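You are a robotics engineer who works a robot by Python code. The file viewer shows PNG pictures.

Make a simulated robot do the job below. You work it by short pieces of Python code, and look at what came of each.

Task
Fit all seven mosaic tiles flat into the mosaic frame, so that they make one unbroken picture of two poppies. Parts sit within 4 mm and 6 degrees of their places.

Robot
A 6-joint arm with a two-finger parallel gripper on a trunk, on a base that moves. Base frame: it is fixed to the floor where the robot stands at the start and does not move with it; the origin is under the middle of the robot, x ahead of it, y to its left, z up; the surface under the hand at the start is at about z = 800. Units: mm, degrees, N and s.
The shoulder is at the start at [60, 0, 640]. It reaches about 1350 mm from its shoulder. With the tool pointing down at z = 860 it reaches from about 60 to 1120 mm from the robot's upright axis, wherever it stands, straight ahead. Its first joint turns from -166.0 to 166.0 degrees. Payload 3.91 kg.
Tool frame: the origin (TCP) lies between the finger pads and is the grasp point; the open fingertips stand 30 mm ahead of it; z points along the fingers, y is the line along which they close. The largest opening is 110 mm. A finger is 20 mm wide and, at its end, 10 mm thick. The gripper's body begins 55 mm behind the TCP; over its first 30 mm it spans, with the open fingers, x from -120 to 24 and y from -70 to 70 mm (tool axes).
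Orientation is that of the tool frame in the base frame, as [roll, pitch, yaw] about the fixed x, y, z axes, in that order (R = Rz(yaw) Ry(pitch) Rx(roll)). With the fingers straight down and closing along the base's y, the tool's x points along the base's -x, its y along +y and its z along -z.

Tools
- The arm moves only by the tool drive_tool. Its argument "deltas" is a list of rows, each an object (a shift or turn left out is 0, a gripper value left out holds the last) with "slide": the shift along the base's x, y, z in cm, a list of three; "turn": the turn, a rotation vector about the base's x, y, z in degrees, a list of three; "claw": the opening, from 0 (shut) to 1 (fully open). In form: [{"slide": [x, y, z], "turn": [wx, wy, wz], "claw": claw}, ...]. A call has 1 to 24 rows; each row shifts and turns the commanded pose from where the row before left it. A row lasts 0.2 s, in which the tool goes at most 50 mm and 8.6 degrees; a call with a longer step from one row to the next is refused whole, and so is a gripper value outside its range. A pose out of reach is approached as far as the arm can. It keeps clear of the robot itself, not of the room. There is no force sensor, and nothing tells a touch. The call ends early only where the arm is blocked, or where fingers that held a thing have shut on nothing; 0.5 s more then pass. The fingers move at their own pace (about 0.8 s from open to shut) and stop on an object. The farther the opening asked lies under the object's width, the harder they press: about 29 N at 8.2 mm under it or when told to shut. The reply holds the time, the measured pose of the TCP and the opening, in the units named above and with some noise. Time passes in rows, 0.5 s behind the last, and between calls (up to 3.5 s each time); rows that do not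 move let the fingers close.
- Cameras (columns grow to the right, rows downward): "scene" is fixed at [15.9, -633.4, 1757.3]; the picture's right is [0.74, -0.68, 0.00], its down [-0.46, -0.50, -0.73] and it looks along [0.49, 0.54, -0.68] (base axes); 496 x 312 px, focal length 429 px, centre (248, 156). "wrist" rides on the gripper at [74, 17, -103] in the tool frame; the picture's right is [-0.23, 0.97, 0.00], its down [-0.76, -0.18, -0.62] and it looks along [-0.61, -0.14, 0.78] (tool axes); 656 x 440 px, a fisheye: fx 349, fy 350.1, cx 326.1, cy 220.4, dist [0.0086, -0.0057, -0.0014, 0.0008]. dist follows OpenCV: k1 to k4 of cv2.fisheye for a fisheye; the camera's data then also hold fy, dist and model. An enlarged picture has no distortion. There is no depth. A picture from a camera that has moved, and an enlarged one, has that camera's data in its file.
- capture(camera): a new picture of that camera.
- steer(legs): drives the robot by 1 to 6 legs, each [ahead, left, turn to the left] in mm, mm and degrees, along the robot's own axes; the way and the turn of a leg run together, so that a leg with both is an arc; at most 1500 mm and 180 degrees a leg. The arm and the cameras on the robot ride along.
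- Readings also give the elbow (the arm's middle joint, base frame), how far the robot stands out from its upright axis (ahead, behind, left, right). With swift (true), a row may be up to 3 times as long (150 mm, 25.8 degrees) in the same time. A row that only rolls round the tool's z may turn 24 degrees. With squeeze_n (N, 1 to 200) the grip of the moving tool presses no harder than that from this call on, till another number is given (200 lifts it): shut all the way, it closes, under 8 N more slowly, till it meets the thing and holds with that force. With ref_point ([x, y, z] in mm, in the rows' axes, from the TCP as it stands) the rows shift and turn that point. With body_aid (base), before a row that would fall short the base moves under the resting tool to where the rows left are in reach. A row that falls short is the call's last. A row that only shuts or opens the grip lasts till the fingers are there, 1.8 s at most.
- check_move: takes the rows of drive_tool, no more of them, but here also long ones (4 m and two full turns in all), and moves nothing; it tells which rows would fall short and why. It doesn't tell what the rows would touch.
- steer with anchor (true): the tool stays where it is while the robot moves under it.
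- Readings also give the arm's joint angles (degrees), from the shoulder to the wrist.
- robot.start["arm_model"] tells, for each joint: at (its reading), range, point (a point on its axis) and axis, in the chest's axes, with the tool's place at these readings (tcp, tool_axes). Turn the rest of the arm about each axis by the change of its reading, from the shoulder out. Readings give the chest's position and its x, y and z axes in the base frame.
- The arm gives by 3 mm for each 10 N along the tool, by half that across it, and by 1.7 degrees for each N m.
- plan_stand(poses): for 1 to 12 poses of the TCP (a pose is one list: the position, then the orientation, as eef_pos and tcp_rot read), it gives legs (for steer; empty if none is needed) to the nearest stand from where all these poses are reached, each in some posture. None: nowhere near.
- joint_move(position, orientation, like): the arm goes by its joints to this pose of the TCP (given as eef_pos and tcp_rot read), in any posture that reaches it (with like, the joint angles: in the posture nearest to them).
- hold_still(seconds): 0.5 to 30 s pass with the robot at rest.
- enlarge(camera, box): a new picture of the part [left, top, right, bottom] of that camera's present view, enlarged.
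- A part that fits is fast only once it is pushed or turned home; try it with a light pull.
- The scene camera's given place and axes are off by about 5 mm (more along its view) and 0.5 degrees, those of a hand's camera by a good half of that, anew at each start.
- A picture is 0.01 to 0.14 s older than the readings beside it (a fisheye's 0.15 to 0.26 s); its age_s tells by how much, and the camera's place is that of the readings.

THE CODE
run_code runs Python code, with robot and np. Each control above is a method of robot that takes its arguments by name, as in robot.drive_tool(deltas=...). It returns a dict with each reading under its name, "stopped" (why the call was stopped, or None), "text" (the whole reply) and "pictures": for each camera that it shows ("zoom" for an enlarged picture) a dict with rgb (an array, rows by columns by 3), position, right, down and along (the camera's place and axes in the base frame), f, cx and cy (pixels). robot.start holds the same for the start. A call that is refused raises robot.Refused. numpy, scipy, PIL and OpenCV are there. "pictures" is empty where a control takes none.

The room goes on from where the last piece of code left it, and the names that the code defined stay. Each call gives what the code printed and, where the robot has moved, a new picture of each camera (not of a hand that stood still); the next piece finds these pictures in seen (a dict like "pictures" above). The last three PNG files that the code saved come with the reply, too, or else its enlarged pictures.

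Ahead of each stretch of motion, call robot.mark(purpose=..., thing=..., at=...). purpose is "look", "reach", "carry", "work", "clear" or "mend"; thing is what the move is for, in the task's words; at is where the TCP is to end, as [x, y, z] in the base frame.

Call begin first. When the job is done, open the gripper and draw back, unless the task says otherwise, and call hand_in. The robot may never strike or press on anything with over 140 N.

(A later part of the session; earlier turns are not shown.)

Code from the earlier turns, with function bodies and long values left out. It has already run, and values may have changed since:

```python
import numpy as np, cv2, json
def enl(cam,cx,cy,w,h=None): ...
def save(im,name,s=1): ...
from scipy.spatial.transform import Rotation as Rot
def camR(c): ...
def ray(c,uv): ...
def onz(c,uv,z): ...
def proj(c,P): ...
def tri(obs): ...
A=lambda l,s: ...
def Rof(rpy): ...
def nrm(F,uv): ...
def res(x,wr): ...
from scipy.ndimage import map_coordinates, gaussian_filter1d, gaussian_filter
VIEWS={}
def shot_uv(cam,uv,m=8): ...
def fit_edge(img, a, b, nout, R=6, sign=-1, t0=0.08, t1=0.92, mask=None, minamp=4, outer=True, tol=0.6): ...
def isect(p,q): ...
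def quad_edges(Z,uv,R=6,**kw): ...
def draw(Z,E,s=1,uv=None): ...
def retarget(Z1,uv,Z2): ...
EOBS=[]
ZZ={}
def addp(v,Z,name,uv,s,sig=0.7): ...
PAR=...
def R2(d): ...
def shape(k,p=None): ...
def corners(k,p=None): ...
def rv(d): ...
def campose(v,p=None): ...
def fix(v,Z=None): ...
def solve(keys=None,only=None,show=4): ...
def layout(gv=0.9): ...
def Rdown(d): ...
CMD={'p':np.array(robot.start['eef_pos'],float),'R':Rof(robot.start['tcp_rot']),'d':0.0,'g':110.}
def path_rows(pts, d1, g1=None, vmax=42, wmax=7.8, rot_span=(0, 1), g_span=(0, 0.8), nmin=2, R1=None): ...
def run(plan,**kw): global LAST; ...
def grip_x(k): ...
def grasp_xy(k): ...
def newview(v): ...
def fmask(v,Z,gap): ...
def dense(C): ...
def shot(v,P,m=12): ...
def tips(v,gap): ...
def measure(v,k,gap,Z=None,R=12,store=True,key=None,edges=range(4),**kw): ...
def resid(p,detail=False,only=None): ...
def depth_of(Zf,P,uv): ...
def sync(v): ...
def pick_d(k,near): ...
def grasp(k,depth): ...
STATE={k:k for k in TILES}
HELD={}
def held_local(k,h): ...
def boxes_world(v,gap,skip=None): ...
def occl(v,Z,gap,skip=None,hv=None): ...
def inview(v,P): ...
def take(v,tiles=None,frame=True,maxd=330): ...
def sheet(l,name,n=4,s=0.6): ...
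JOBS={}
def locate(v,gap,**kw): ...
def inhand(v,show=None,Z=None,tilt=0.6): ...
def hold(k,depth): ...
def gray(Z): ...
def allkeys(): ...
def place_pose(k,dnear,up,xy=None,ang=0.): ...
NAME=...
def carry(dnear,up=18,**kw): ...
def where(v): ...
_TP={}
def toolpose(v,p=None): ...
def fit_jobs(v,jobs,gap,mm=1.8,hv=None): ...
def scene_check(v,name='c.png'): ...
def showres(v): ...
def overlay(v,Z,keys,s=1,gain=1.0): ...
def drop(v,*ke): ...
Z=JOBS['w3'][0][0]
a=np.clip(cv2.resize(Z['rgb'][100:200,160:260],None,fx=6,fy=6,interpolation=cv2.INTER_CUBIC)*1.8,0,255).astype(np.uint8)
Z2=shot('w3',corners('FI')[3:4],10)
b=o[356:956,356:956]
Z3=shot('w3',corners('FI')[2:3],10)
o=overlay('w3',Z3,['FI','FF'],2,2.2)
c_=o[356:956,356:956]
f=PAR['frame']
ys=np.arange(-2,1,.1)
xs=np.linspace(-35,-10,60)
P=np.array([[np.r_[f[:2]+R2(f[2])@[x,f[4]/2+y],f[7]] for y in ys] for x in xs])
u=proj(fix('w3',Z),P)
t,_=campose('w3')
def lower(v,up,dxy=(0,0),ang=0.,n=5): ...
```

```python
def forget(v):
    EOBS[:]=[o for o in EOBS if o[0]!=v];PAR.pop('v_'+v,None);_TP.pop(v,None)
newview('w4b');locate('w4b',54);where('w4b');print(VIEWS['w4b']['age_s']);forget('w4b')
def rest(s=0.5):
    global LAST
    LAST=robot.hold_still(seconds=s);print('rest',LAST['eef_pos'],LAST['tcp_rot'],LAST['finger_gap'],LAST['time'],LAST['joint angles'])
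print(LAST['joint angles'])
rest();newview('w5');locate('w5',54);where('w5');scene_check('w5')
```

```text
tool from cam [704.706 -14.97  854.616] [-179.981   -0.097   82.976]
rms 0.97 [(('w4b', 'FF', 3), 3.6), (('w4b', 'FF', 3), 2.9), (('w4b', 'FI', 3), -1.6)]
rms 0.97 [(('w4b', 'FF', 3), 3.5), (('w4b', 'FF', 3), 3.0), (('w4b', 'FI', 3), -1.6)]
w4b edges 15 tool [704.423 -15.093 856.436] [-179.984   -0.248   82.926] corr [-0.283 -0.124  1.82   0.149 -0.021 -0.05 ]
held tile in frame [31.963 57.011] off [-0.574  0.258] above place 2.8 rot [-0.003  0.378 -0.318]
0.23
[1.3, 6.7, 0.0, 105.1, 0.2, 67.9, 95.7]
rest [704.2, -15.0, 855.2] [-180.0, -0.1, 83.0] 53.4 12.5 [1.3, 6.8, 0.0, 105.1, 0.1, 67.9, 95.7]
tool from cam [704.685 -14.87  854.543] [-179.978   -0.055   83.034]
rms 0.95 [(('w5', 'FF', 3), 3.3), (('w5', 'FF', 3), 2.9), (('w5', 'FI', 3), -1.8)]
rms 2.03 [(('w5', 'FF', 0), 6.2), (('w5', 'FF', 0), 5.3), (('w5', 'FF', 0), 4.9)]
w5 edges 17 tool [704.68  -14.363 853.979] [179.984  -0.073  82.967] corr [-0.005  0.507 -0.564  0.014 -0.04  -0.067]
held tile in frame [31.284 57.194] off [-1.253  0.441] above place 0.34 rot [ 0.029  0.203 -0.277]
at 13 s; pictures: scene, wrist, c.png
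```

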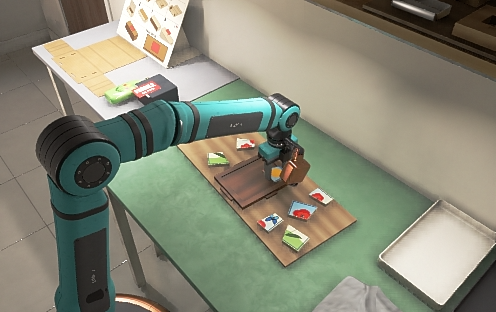

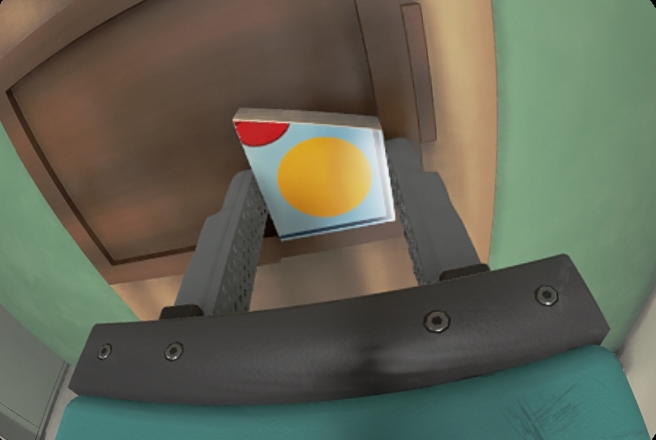

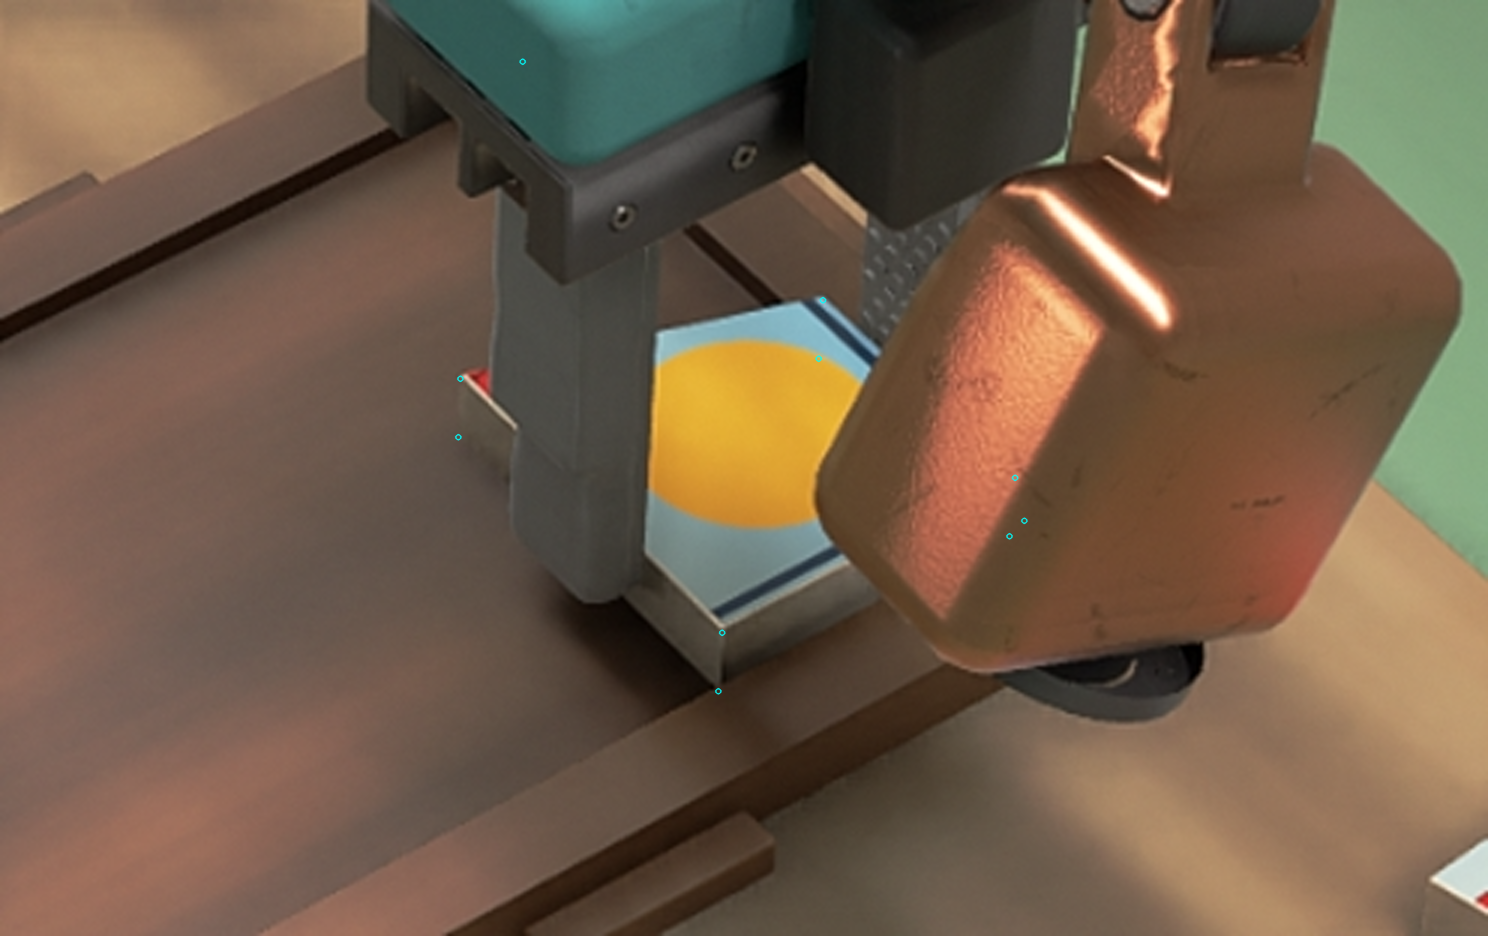

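```python
forget('w4')
def fit_jobs(v,jobs,gap,mm=1.8,hv=None):
    keys={e[0] for _,es in jobs for e in es}
    EOBS[:]=[o for o in EOBS if not(o[0]==v and o[1] in keys)];out=[]
    for Z,es in jobs:
        Zf=fix(v,Z);img=gray(Z);E=[];m=occl(v,Z,gap,es[0][0],hv)
        for k,i,a,b in es:
            C=corners(k);e=(C[(i+1)%4]-C[i]);Ln=np.linalg.norm(e);e/=Ln;no=np.array([-e[1],e[0],0])
            face=(Zf['position']-C[i])@no/(Zf['position'][2]-C[i][2]);off=0
            if k=='FO' and face<0:
                w=(42 if i%2==0 else 36)/Ln
                a,b=(a,.5-w) if a<.4 else (.5+w,b)
            P,Q=C[i]+a*Ln*e,C[i]+b*Ln*e;M=(P+Q)/2
            dep=(np.array([P,Q])-Zf['position'])@Zf['along']
            if dep.min()<25: continue
            if k in('FI','FF'):
                if face>(-0.05 if k=='FI' else -0.4): continue
                sg,outer=(1 if k=='FI' else -1),False
                if face>-0.4: off=0.18
            elif k=='FO':
                if abs(face)<0.12: continue
                sg,outer=(-1 if face>0 else 1),False
            else: sg,outer=-1,(True if '@' not in k else False)
            u=proj(Zf,np.array([P,Q,M,M+no])+off*no)
            if np.linalg.norm(u[1]-u[0])>6000: continue
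            Rr=max(2.0,mm*Z['f']/dep.mean())
            f=fit_edge(img,u[0],u[1],u[3]-u[2],R=Rr,sign=sg,t0=0,t1=1,mask=m,minamp=3.0,outer=outer)
            if f is None or f['n']<12: continue
            E.append(f);EOBS.append((v,k,i,nrm(Z,f['pts']-off*(u[3]-u[2])),Z['f']))
        out.append(draw(Z,E))
    return out
fit_jobs('w3',JOBS['w3'],54,0.7);fit_jobs('w5',JOBS['w5'],54,0.7);SDV=solve(allkeys());showres('w5')
inhand('w5');where('w5');print(solve(['v_w5'],only=lambda a,k:a=='w5'));print({k:PAR[k] for k in('ws','frame','zt','dec','fe','v_w3','v_w5')})
def scene_held(v,gap,name=None):
    t,R=toolpose(v);P=held_local(HELD['k'],HELD['h'])@R.T+t
    Z=shot('scene',P,8);Zf=fix('scene',Z);u=proj(Zf,P);E=quad_edges(Z,u,R=4,mask=occl('scene',Z,gap,'held',v),outer=False,minamp=6);o=[]
    for i,e in enumerate(E):
        if e is None: continue
        d=P[(i+1)%4]-P[i];d/=np.linalg.norm(d);no=np.array([-d[1],d[0],0]);o.append((i,np.round((onz(Zf,e['pts'],(P[i,2]+P[(i+1)%4,2])/2)-P[i])@no,2)))
    print('scene: held edges outward of prediction',o)
    if name: save(draw(Z,E,3,u),name)
scene_held('w5',54,'c.png')
```

```text
rms 0.42 [(('w0', 'FO', 2, 'pt'), -2.4), (('w0', 'FO', 3, 'pt'), -1.9), (('w0', 'FI', 3, 'pt'), -1.8), (('scene', 'GL', 1), -1.7)]
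[('FI', 0, -0.2), ('FI', 0, 0.3), ('FI', 0, -0.0), ('FI', 0, 0.1), ('FO', 1, -0.1), ('FO', 1, 0.4), ('FI', 1, -0.3), ('FI', 1, -0.2), ('FF', 1, -0.2), ('FF', 1, -0.2), ('FO', 1, 0.1), ('FO', 1, 0.1), ('FI', 2, 0.3), ('FI', 2, 0.1), ('FF', 2, -0.3), ('FF', 2, -0.0), ('FO', 2, 0.0), ('FO', 2, 0.1), ('FI', 2, 0.0), ('FI', 2, -0.3), ('FF', 2, -0.2), ('FF', 2, 0.2), ('FO', 2, 0.1), ('FO', 2, 0.1), ('FI', 3, 0.3), ('FI', 3, 0.1), ('FO', 3, -0.3), ('FO', 3, -0.2)]
in hand SUN [-0.786 -0.045 25.029 -0.014  0.134  0.065] depth 4.97 maxres 1.5 6
held tile in frame [31.24  57.297] off [-1.316  0.568] above place 0.54 rot [ 0.039  0.184 -0.273]
rms 0.2 [(('w5', 'FO', 1), 0.4), (('w5', 'FI', 2), 0.3), (('w5', 'FI', 1), -0.3), (('w5', 'FI', 2), -0.3)]
{'v_w5': array([0.053, 0.108, 0.106, 0.039, 0.044, 0.039])}
{'ws': array([ 0.317,  1.237,  6.745, -0.238, -0.061,  0.09 ]), 'frame': array([651.387,  22.568, -96.801, 121.139, 169.232, 151.903, 199.883, 821.493,   4.794]), 'zt': array([821.316]), 'dec': array([0.147]), 'fe': array([0.759]), 'v_w3': array([ 0.003, -0.321, -0.254,  0.005, -0.002, -0.026]), 'v_w5': array([ 0.023,  0.387, -0.395, -0.01 , -0.046, -0.043])}
scene: held edges outward of prediction [(1, array([-0.36, -0.45])), (2, array([-0.  , -0.23])), (3, array([0.67, 0.71]))]
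at 13 s; pictures: c.png
```

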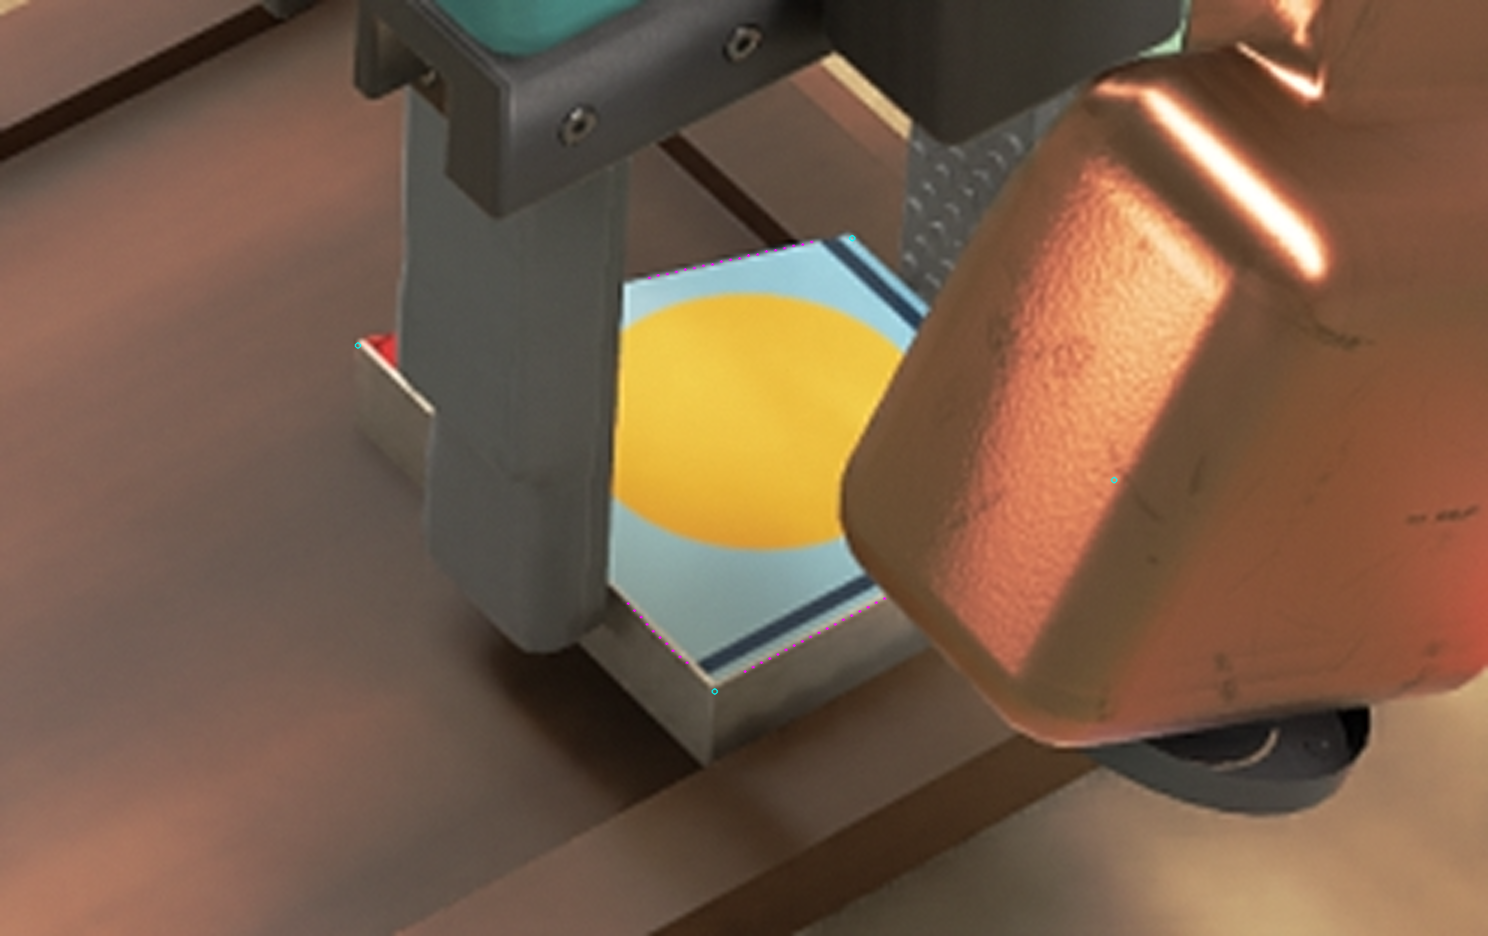

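```python
PAR['zp']=np.array([PAR['frame'][7]-PAR['frame'][8]+12.0])
def look(v,gap,held=True,**kw):
    rest();newview(v)
    if held: inhand(v,'a.png')
    sheet(locate(v,gap,**kw),'b.png')
    if held: where(v);scene_held(v,gap,'c.png')
lower('w5',0.1,(0.2,0.2),n=2)
look('w6',54)
```

```text
est-cmd [0.887 1.097 0.368] [ 0.048 -0.03  -0.236]
cmd [704.173 -15.924 853.829] -96.74 | read [703.6, -16.0, 854.0] [-179.9, -0.1, 83.5] gap 53.4 t 13.2
rest [703.6, -16.2, 854.0] [-179.9, -0.1, 83.5] 53.4 13.7 [1.4, 6.7, 0.0, 105.2, 0.0, 67.9, 95.1]
tool from cam [703.896 -16.254 853.722] [-179.936   -0.02    83.523]
in hand SUN [-0.752 -0.018 24.959 -0.014  0.173  0.068] depth 5.04 maxres 0.5 6
rms 0.24 [(('w6', 'FI', 3), 0.6), (('w6', 'FI', 0), -0.4), (('w6', 'FF', 2), -0.4)]
rms 0.24 [(('w6', 'FI', 3), 0.6), (('w6', 'FI', 0), -0.4), (('w6', 'FF', 2), -0.4)]
w6 edges 14 tool [703.682 -16.107 854.084] [-179.974    0.057   83.555] corr [-0.215  0.147  0.363 -0.081 -0.03   0.032]
held tile in frame [32.986 56.483] off [ 0.431 -0.246] above place 0.43 rot [-0.012  0.116  0.289]
scene: held edges outward of prediction [(1, array([-0.14, -0.26])), (2, array([-0.01, -0.2 ])), (3, array([0.42, 0.45]))]
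at 14 s; pictures: scene, wrist, a.png, b.png, c.png
```

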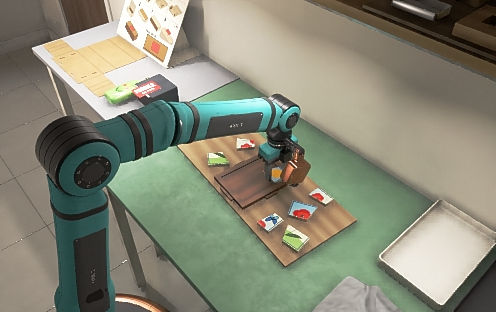

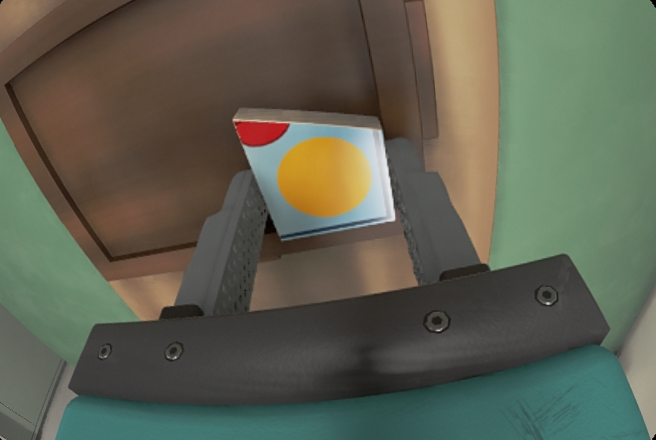

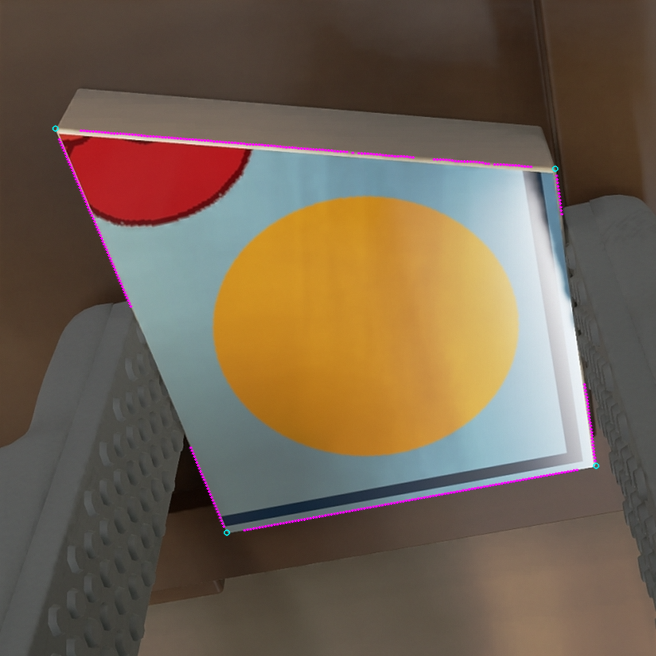

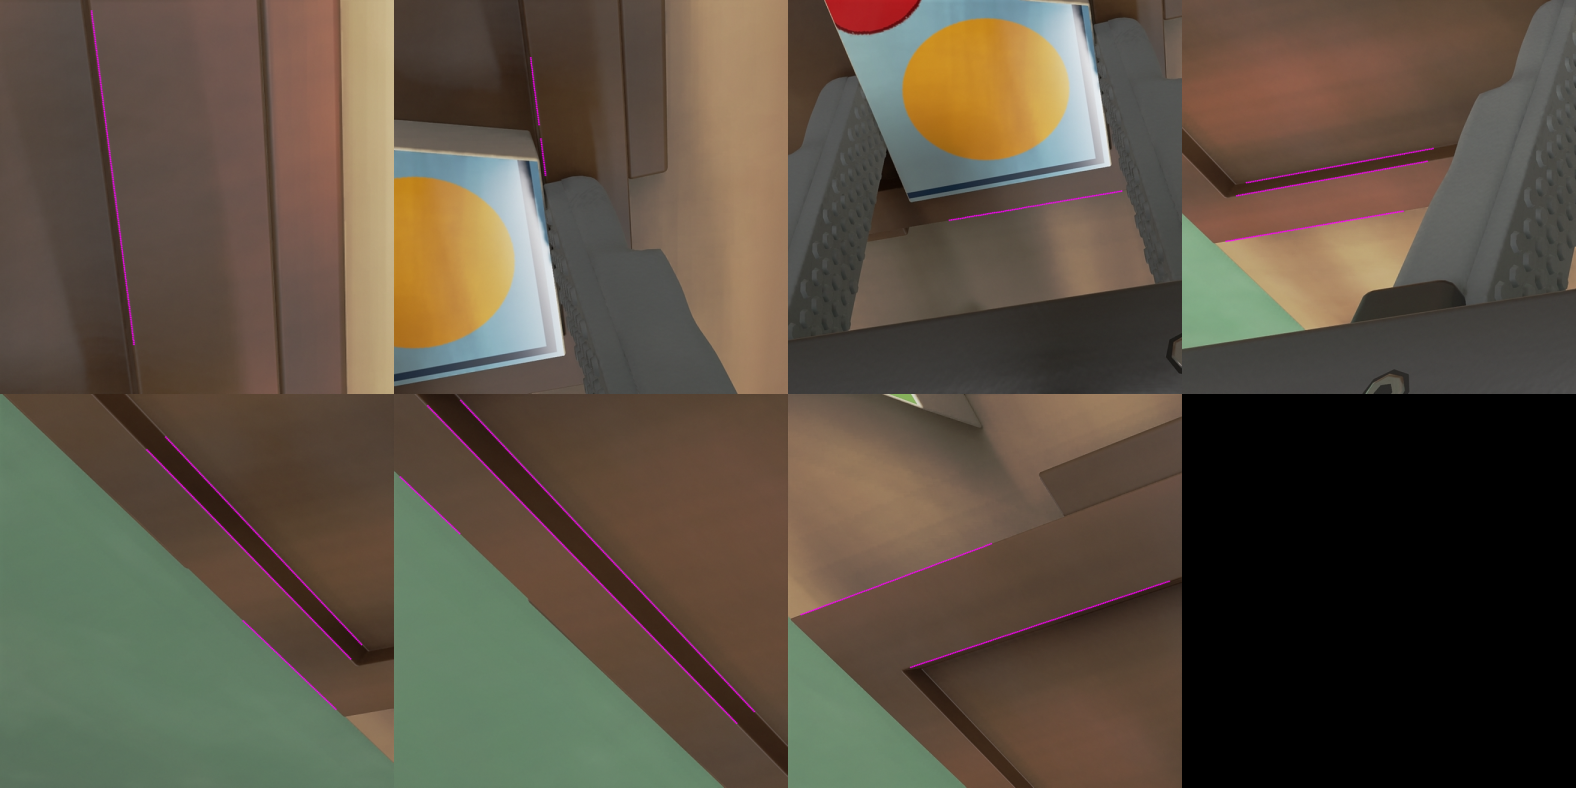

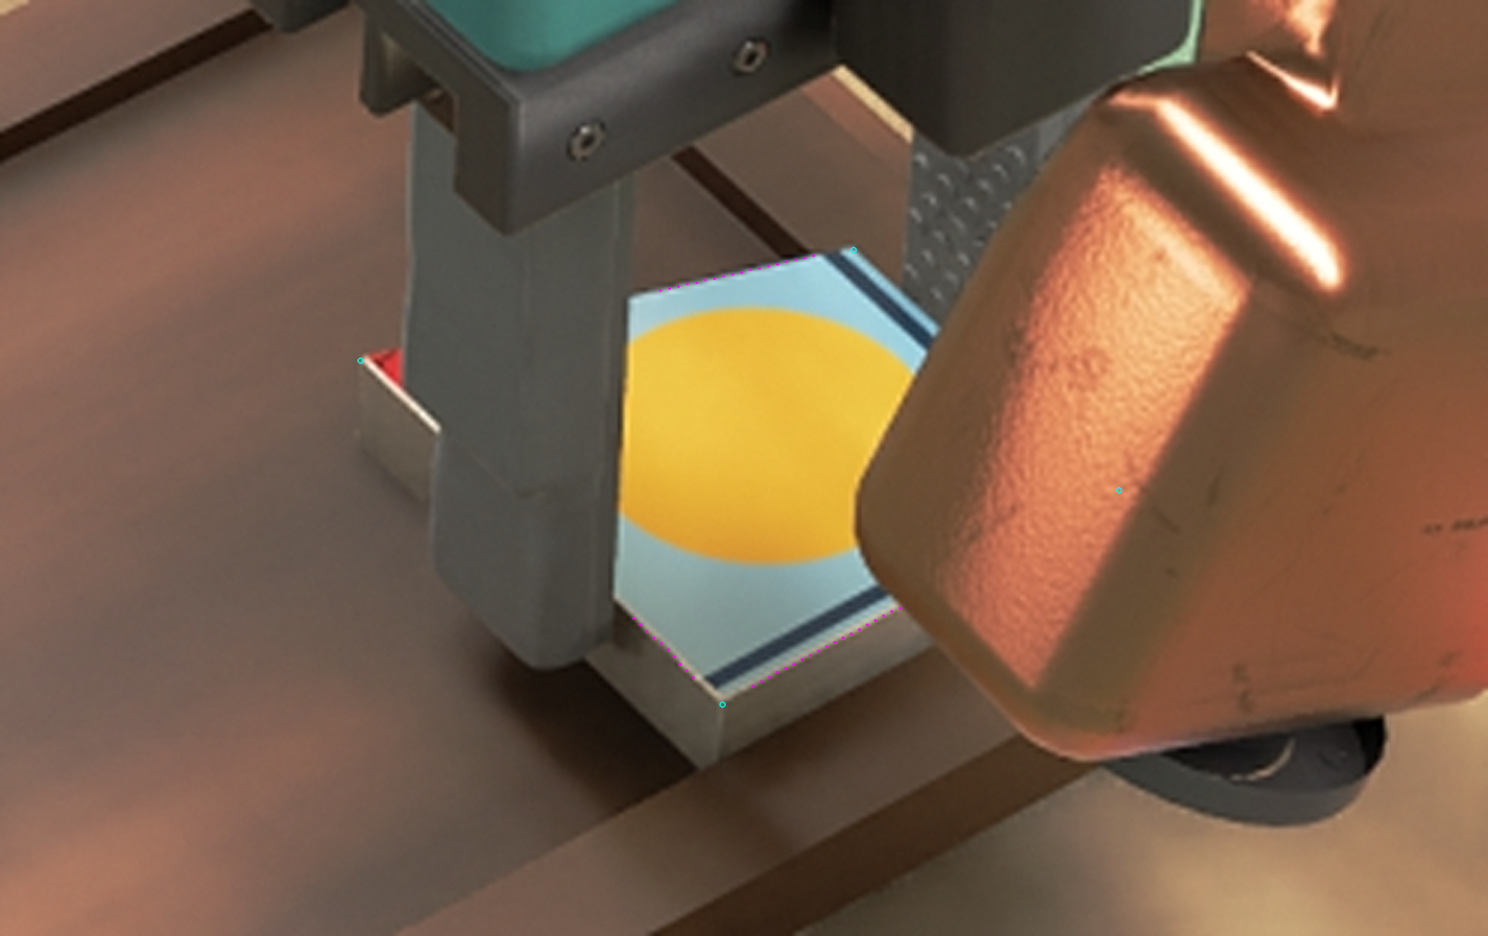

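```python
def release(v,gap):
    t,R=toolpose(v);h=HELD['h'];k=HELD['k'];p=t+R@h[:3];Rl=R@rv(h[3:])@HELD['B']
    sync(v);robot.mark(purpose='clear',thing=NAME[k],at=[float(x) for x in CMD['p']])
    run(([{'claw':gap/110}],dict(CMD,g=gap)))
    PAR['p_'+k+'@']=np.r_[p[:2],np.degrees(np.arctan2(Rl[1,0],Rl[0,0]))];STATE[k]=k+'@';HELD.clear()
def reach(k,dnear,gap=None,up=18):
    g=grasp_xy(k);zt=PAR['zt'][0];p=np.r_[g,zt+30+up]
    plan=path_rows([CMD['p']+[0,0,65],p+[0,0,45],p],pick_d(k,dnear),gap,rot_span=(0.17,0.95),g_span=(0.4,0.41),nmin=8)
    ck=robot.check_move(deltas=plan[0][:24])['text'];print(len(plan[0]),ck);assert 'every row' in ck
    robot.mark(purpose='reach',thing=NAME[k],at=[float(g[0]),float(g[1]),float(zt+25)])
    return run(plan)
def allkeys():
    used={o[1] for o in EOBS}
    return [k for k in PAR if not(k=='zp' and not any('@' in u for u in used)) and not(k.startswith('p_') and k[2:] not in used)]
def report():
    f=PAR['frame'];L=layout()
    for k,key in STATE.items():
        if key and '@' in key: p=PAR['p_'+key];print(k,'off',R2(-f[2])@(p[:2]-f[:2])-L[k],'ang',round((p[2]-f[2]+180)%360-180,2))
    print('frame',f,'zp',PAR['zp'],'zt',PAR['zt'],'ws',PAR['ws'])
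release('w6',68);reach('GL',-36)
look('w7',68,False)
JOBS['s7']=take('scene',tiles=['SUN'],frame=False);sheet(fit_jobs('scene',JOBS['s7'],68,1.0),'c.png',1,2)
solve(allkeys());report();showres('w7')
```

```text
est-cmd [-0.491 -0.184  0.256] [-0.054  0.032  0.292]
cmd [703.682 -16.107 854.084] -96.44 | read [703.1, -15.7, 854.2] [-179.8, 0.0, 83.5] gap 68.2 t 14.3
12 every row is in reach
cmd [617.715 164.746 869.316] -36.28 | read [618.1, 166.1, 867.2] [179.8, 0.0, 143.5] gap 68.2 t 17.5
rest [618.0, 166.0, 867.2] [179.8, 0.0, 143.5] 68.2 18.0 [-16.6, 0.6, 0.0, 110.8, 0.1, 68.2, 53.2]
tool from cam [618.233 166.449 867.534] [179.864   0.044 143.466]
rms 4.02 [(('w7', 'CEN', 1), -12.9), (('w7', 'CEN', 1), -12.3), (('w7', 'GL', 2), 1.2)]
rms 0.41 [(('w7', 'GL', 2), 1.0), (('w7', 'FF', 1), -0.8), (('w7', 'GL', 1), -0.7)]
w7 edges 10 tool [618.136 166.231 868.023] [179.828   0.049 143.434] corr [-0.097 -0.218  0.488  0.026 -0.025 -0.032]
rms 0.4 [(('w0', 'FO', 2, 'pt'), -2.4), (('w0', 'FO', 3, 'pt'), -1.9), (('w0', 'FI', 3, 'pt'), -1.8), (('scene', 'GL', 1), -1.6)]
SUN off [-0.051  0.027] ang 0.28
frame [651.443  22.551 -96.8   121.166 169.285 151.948 199.958 821.347   4.78 ] zp [828.538] zt [821.167] ws [ 0.381  1.202  6.733 -0.252 -0.081  0.085]
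[('CEN', 1, -0.0), ('CEN', 1, -0.0), ('GL', 0, 0.1), ('GL', 0, 0.4), ('GL', 1, -0.5), ('GL', 1, 0.4), ('GL', 2, 0.8), ('GL', 2, 0.1), ('GL', 3, -0.2), ('GL', 3, -0.1), ('FI', 1, 0.1), ('FI', 1, 0.3), ('FF', 1, -0.5), ('FF', 1, -0.6), ('FO', 1, 0.2), ('FO', 1, 0.3), ('FO', 3, 0.2), ('FO', 3, -0.0), ('FO', 3, -0.0), ('FO', 3, -0.1)]
at 18 s; pictures: scene, wrist, b.png, c.png
```

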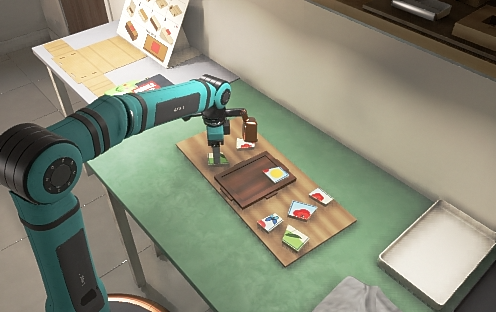

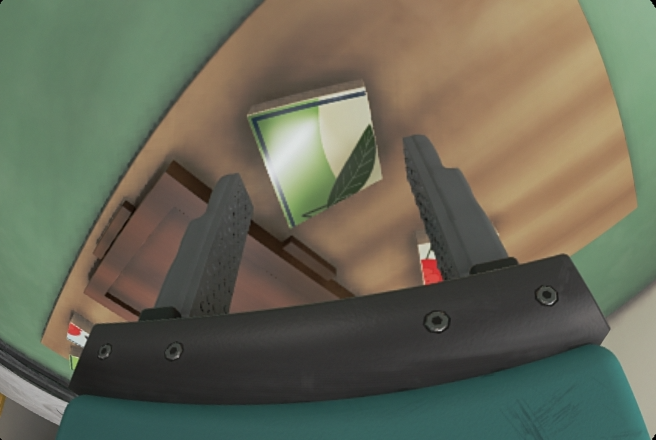

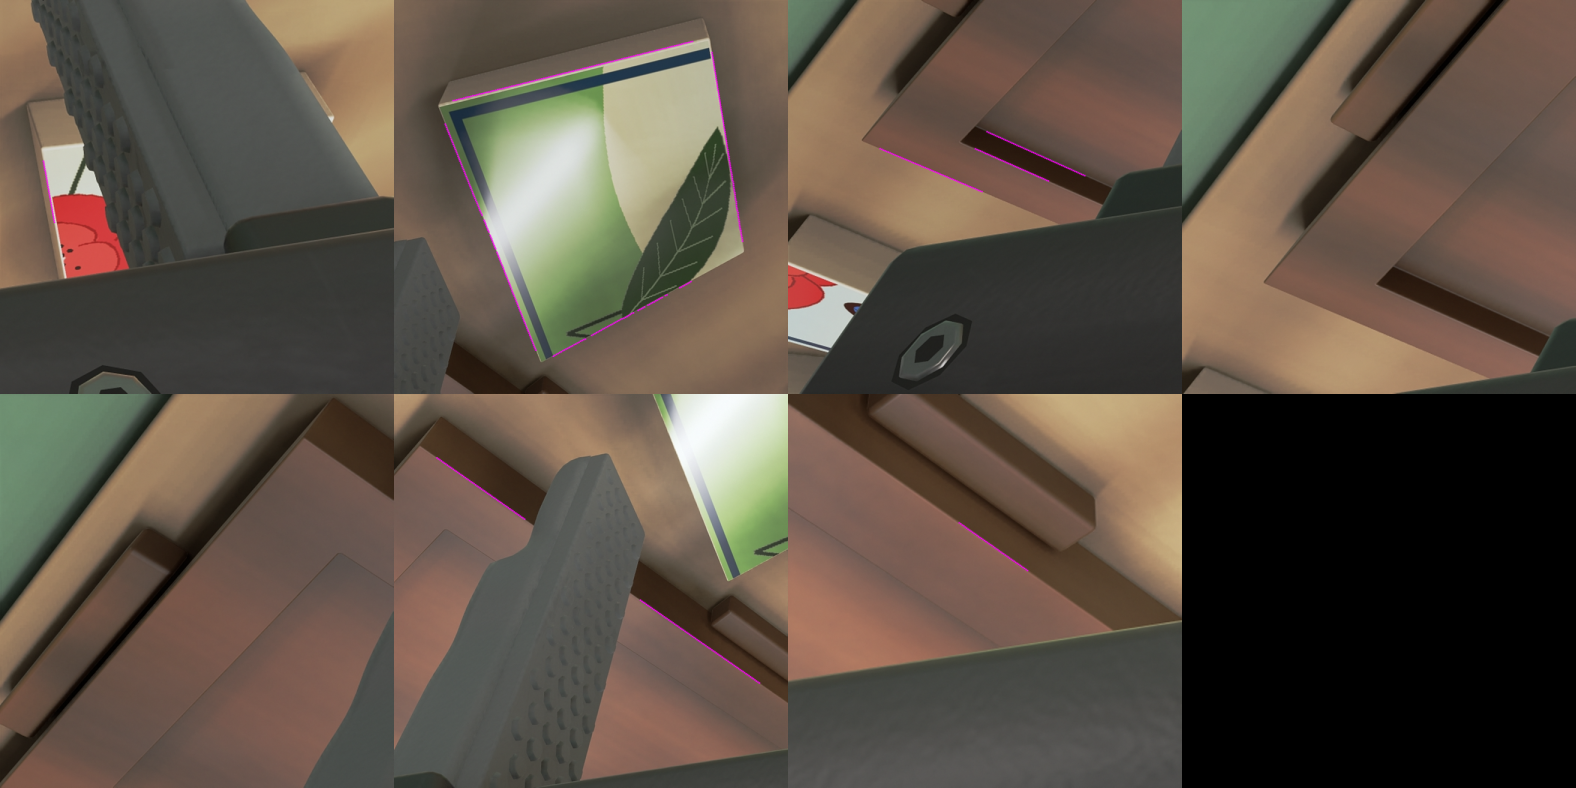

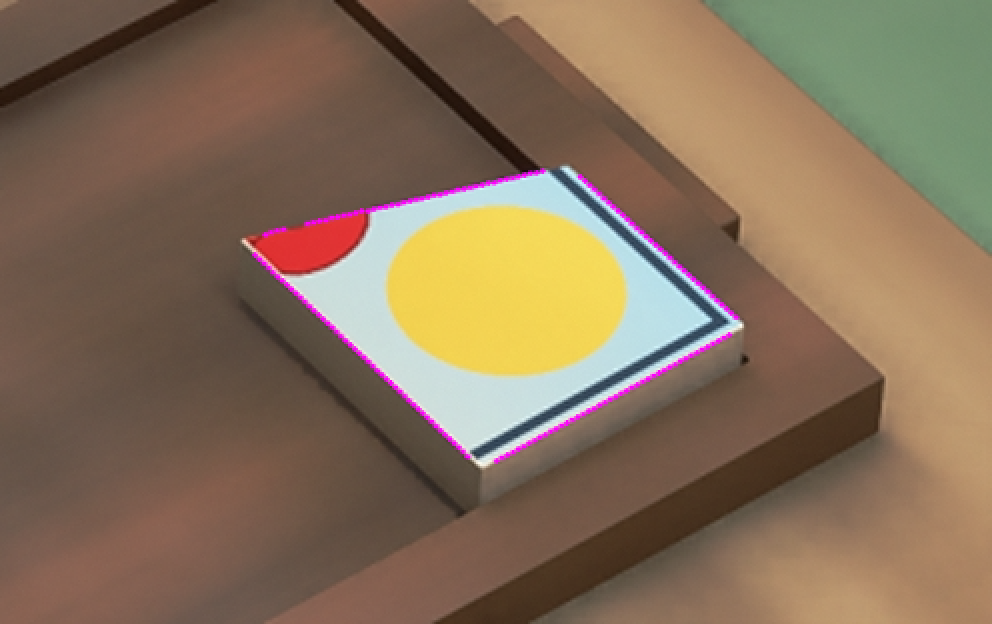

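```python
def pick(k,v,depth):
    sync(v);r=grasp(k,depth);assert abs(r['finger_gap']-PAR['s_'+k][0])<2.5
    hold(k,depth);newview('tmp');inhand('tmp');forget('tmp')
pick('GL','w7',5.0)
carry(-97,9,xy=layout()['GL']+[0.7,0.7])
look('w8',53);showres('w8')
```

```text
est-cmd [ 0.463  1.509 -1.456] [ 0.102 -0.13  -0.285]
cmd [617.748 164.772 846.167] -36.27 | read [616.4, 165.6, 845.5] [-180.0, -0.2, 143.8] gap 52.4 t 20.1
tool from cam [616.429 165.762 845.096] [-179.963   -0.132  143.802]
in hand GL [-0.199 -0.057 24.471  0.042 -0.023  0.158] depth 5.53 maxres 0.4 6
12 every row is in reach
cmd [598.905  59.578 862.009] -96.64 | read [597.8, 57.5, 862.8] [-179.9, -0.2, 83.6] gap 52.4 t 23.0
rest [597.6, 57.5, 862.6] [-179.9, -0.2, 83.6] 52.4 23.5 [-6.2, -3.1, 0.0, 115.5, 0.3, 67.5, 102.5]
tool from cam [597.667  57.762 861.891] [-179.922   -0.228   83.623]
in hand GL [-0.119  0.031 24.287  0.003 -0.03   0.147] depth 5.71 maxres 0.4 6
rms 2.32 [(('w8', 'SUN@', 3), 8.0), (('w8', 'SUN@', 3), 7.8), (('w8', 'FF', 0), 2.3)]
rms 2.31 [(('w8', 'SUN@', 3), 8.0), (('w8', 'SUN@', 3), 7.8), (('w8', 'FF', 0), 2.2)]
w8 edges 14 tool [597.873  58.726 861.348] [-179.941   -0.265   83.571] corr [ 0.205  0.964 -0.542  0.035 -0.023 -0.052]
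held tile in frame [-29.572 -57.471] off [ 1.475 -0.162] above place 8.52 rot [-0.063  0.235  0.224]
scene: held edges outward of prediction [(2, array([0.2 , 0.14])), (3, array([-0.21, -0.19]))]
[('SUN@', 0, -1.9), ('SUN@', 0, -1.8), ('SUN@', 2, -0.1), ('SUN@', 2, -0.2), ('SUN@', 3, 8.0), ('SUN@', 3, 7.8), ('FI', 0, -1.2), ('FI', 0, -0.5), ('FF', 0, 1.2), ('FF', 0, 0.8), ('FO', 0, 0.3), ('FO', 0, 0.1), ('FI', 0, -1.0), ('FI', 0, -0.9), ('FF', 0, 2.2), ('FF', 0, 2.2), ('FO', 0, 0.7), ('FO', 0, 0.6), ('FI', 2, 1.0), ('FI', 2, 0.8), ('FO', 2, 0.0), ('FO', 2, -0.0), ('FO', 2, -0.3), ('FO', 2, -0.4), ('FO', 3, -0.3), ('FO', 3, -0.3), ('FO', 3, -0.1), ('FO', 3, 0.2)]
at 24 s; pictures: scene, wrist, a.png, b.png, c.png
```

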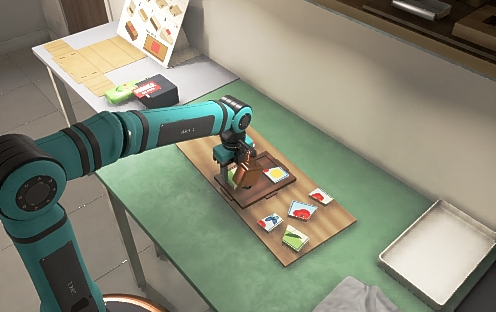

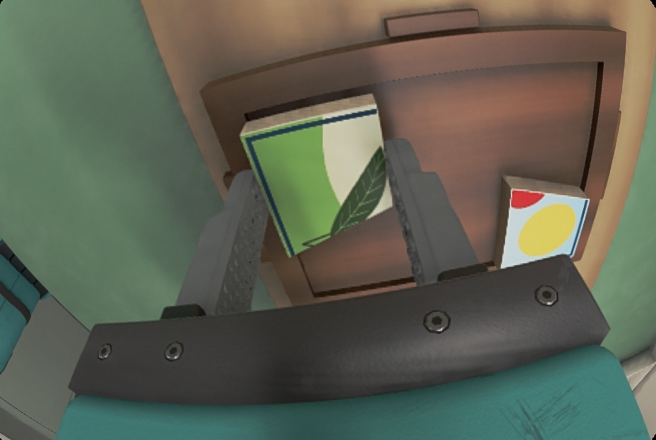

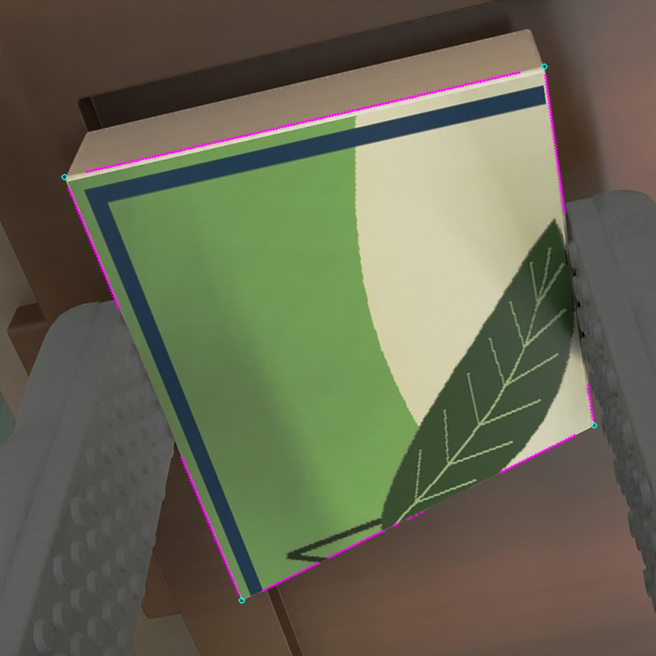

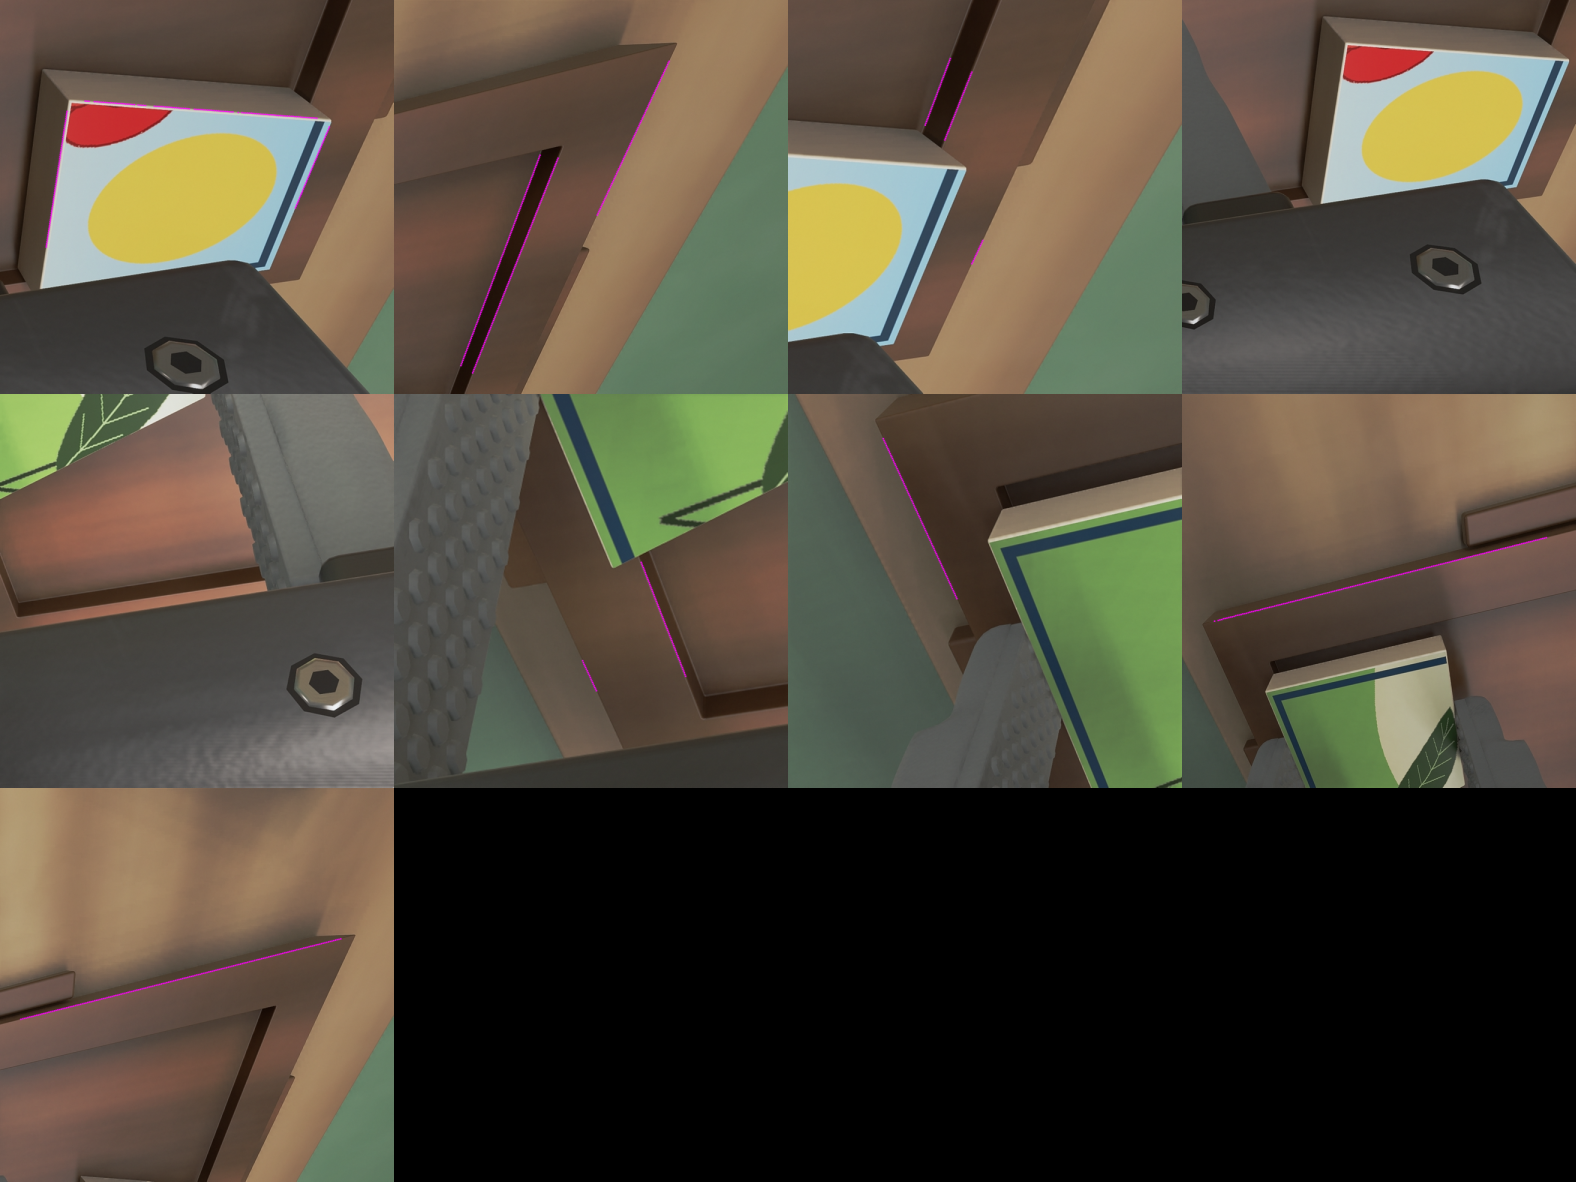

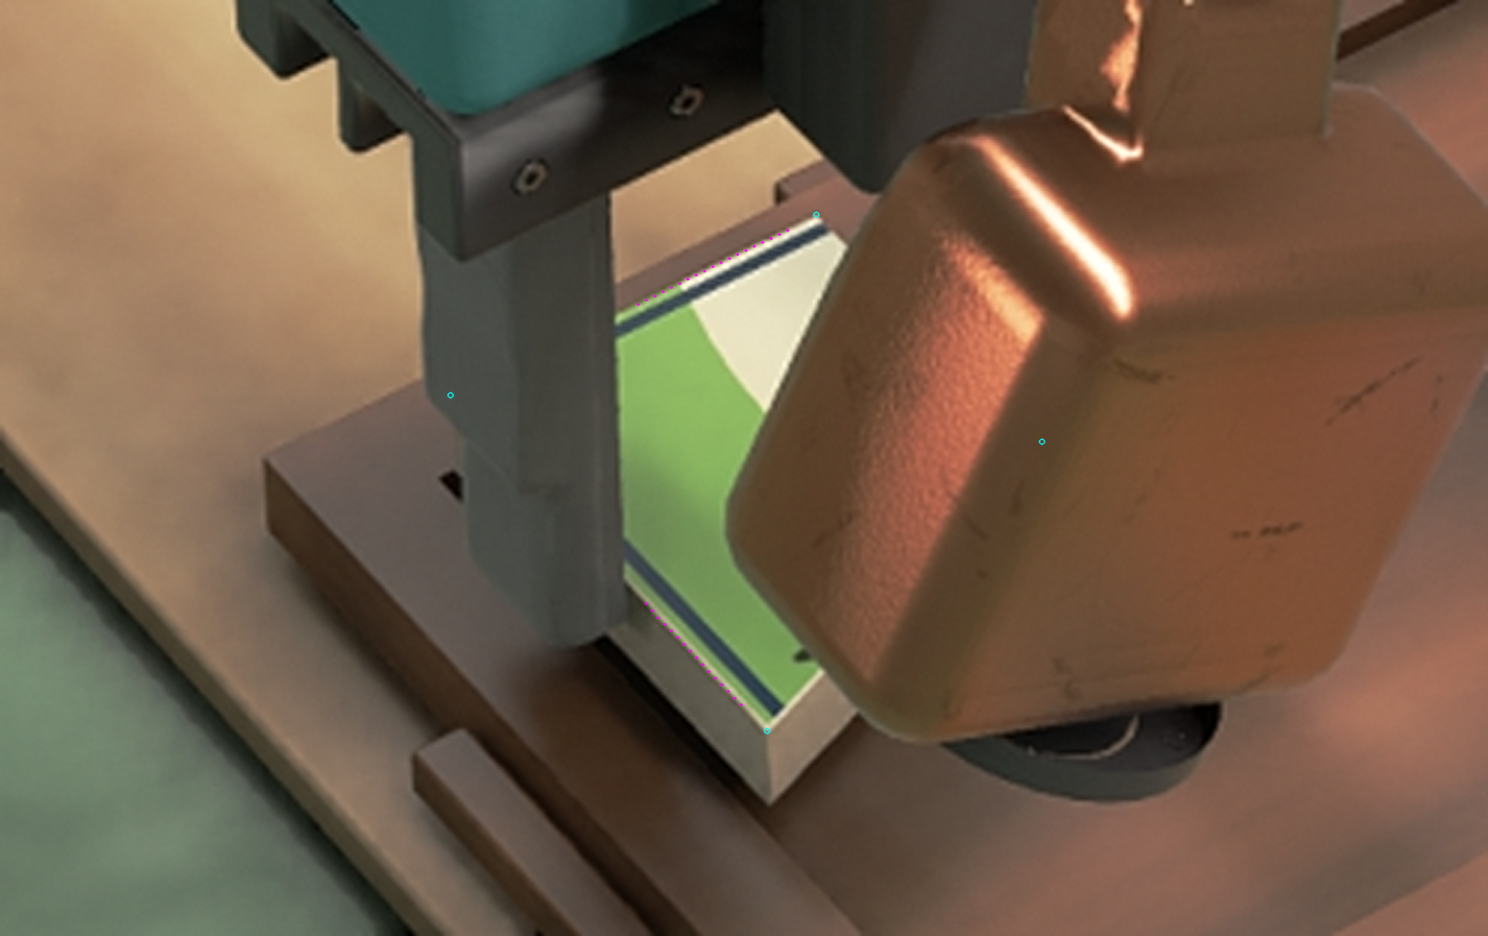

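```python
solve(allkeys());fit_jobs('w8',JOBS['w8'],53,0.7);solve(allkeys());showres('w8');report();where('w8')
def thread(v,way):
    # way: list of (dx,dy,up) of the held tile relative to its place, one row each
    sync(v);k=HELD['k'];rows=[];p0=CMD['p'];R0=CMD['R']
    for dx,dy,up in way:
        p,d=place_pose(k,CMD['d'],up,layout()[k]+[dx,dy]);R=Rdown(d)
        rows.append({'slide':((p-p0)/10).tolist(),'turn':Rot.from_matrix(R@R0.T).as_rotvec(degrees=True).tolist()});p0,R0=p,R
    return rows,dict(p=p0,R=R0,d=d,g=CMD['g'])
assert abs(PAR['zp'][0]-(PAR['frame'][7]-PAR['frame'][8]+12.2))<0.7
run(thread('w8',[(1.1,0.5,6.5),(0.9,0.6,4.0),(0.5,0.3,1.8),(0.0,0.0,0.6),(-0.3,-0.2,0.3)]))
look('w9',53);showres('w9')
```

```text
rms 0.43 [(('w0', 'FO', 2, 'pt'), -2.5), (('w0', 'FO', 3, 'pt'), -2.0), (('w0', 'FI', 3, 'pt'), -1.9), (('w8', 'FF', 0), 1.8)]
rms 0.43 [(('w0', 'FO', 2, 'pt'), -2.5), (('w0', 'FO', 3, 'pt'), -2.0), (('w0', 'FI', 3, 'pt'), -1.9), (('w8', 'FF', 0), 1.8)]
[('SUN@', 0, -0.0), ('SUN@', 0, -0.1), ('SUN@', 2, 0.2), ('SUN@', 2, -0.0), ('SUN@', 3, -0.0), ('SUN@', 3, 0.0), ('FI', 0, -1.1), ('FI', 0, -0.7), ('FF', 0, 1.0), ('FF', 0, 0.4), ('FO', 0, 0.3), ('FO', 0, -0.1), ('FI', 0, -1.2), ('FI', 0, -1.2), ('FF', 0, 1.8), ('FF', 0, 1.6), ('FO', 0, 0.1), ('FO', 0, -0.0), ('FI', 2, 0.8), ('FI', 2, 0.6), ('FO', 2, -0.2), ('FO', 2, -0.2), ('FO', 2, -0.3), ('FO', 2, -0.3), ('FO', 3, -0.2), ('FO', 3, -0.1), ('FO', 3, 0.1), ('FO', 3, 0.5)]
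SUN off [ 0.382 -0.321] ang 0.28
frame [651.434  22.433 -96.779 121.189 169.309 151.963 199.987 821.489   4.803] zp [829.256] zt [821.307] ws [ 0.435  1.175  6.65  -0.26  -0.081  0.074]
held tile in frame [-29.514 -57.53 ] off [ 1.539 -0.212] above place 7.84 rot [-0.03   0.204  0.217]
est-cmd [-1.132 -1.025 -0.63 ] [0.236 0.    0.226]
cmd [598.002  60.479 853.843] -96.63 | read [598.0, 59.9, 852.7] [179.7, 0.0, 83.0] gap 52.4 t 24.8
rest [597.9, 59.9, 852.7] [179.7, 0.0, 83.0] 52.4 25.3 [-6.4, -2.9, 0.0, 116.1, -0.1, 66.4, 103.4]
tool from cam [598.36   58.932 853.143] [179.706   0.015  83.034]
in hand GL [-0.111 -0.021 24.379  0.022 -0.005  0.141] depth 5.62 maxres 0.2 6
rms 0.72 [(('w9', 'FF', 0), 1.7), (('w9', 'FF', 0), 1.7), (('w9', 'FI', 0), -1.3)]
rms 0.72 [(('w9', 'FF', 0), 1.7), (('w9', 'FF', 0), 1.7), (('w9', 'FI', 0), -1.3)]
w9 edges 12 tool [598.421  59.54  853.688] [179.682  -0.007  83.081] corr [ 0.06   0.607  0.544  0.019 -0.026  0.047]
held tile in frame [-30.48  -56.908] off [0.573 0.41 ] above place 0.05 rot [ 0.296  0.002 -0.281]
scene: held edges outward of prediction [(2, array([-0.09, -0.11])), (3, array([0.09, 0.17]))]
[('SUN@', 0, -0.4), ('SUN@', 0, -0.3), ('SUN@', 2, -0.1), ('SUN@', 2, -0.2), ('SUN@', 3, -0.0), ('SUN@', 3, 0.1), ('FI', 0, -1.0), ('FI', 0, -0.2), ('FF', 0, 1.0), ('FF', 0, 0.8), ('FO', 0, 0.1), ('FO', 0, 0.0), ('FI', 0, -1.3), ('FI', 0, -1.1), ('FF', 0, 1.7), ('FF', 0, 1.7), ('FI', 2, 0.5), ('FI', 2, 0.3), ('FO', 2, -0.0), ('FO', 2, -0.2), ('FO', 3, -0.3), ('FO', 3, -0.1), ('FO', 3, 0.0), ('FO', 3, 0.4)]
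at 25 s; pictures: scene, wrist, a.png, b.png, c.png
```

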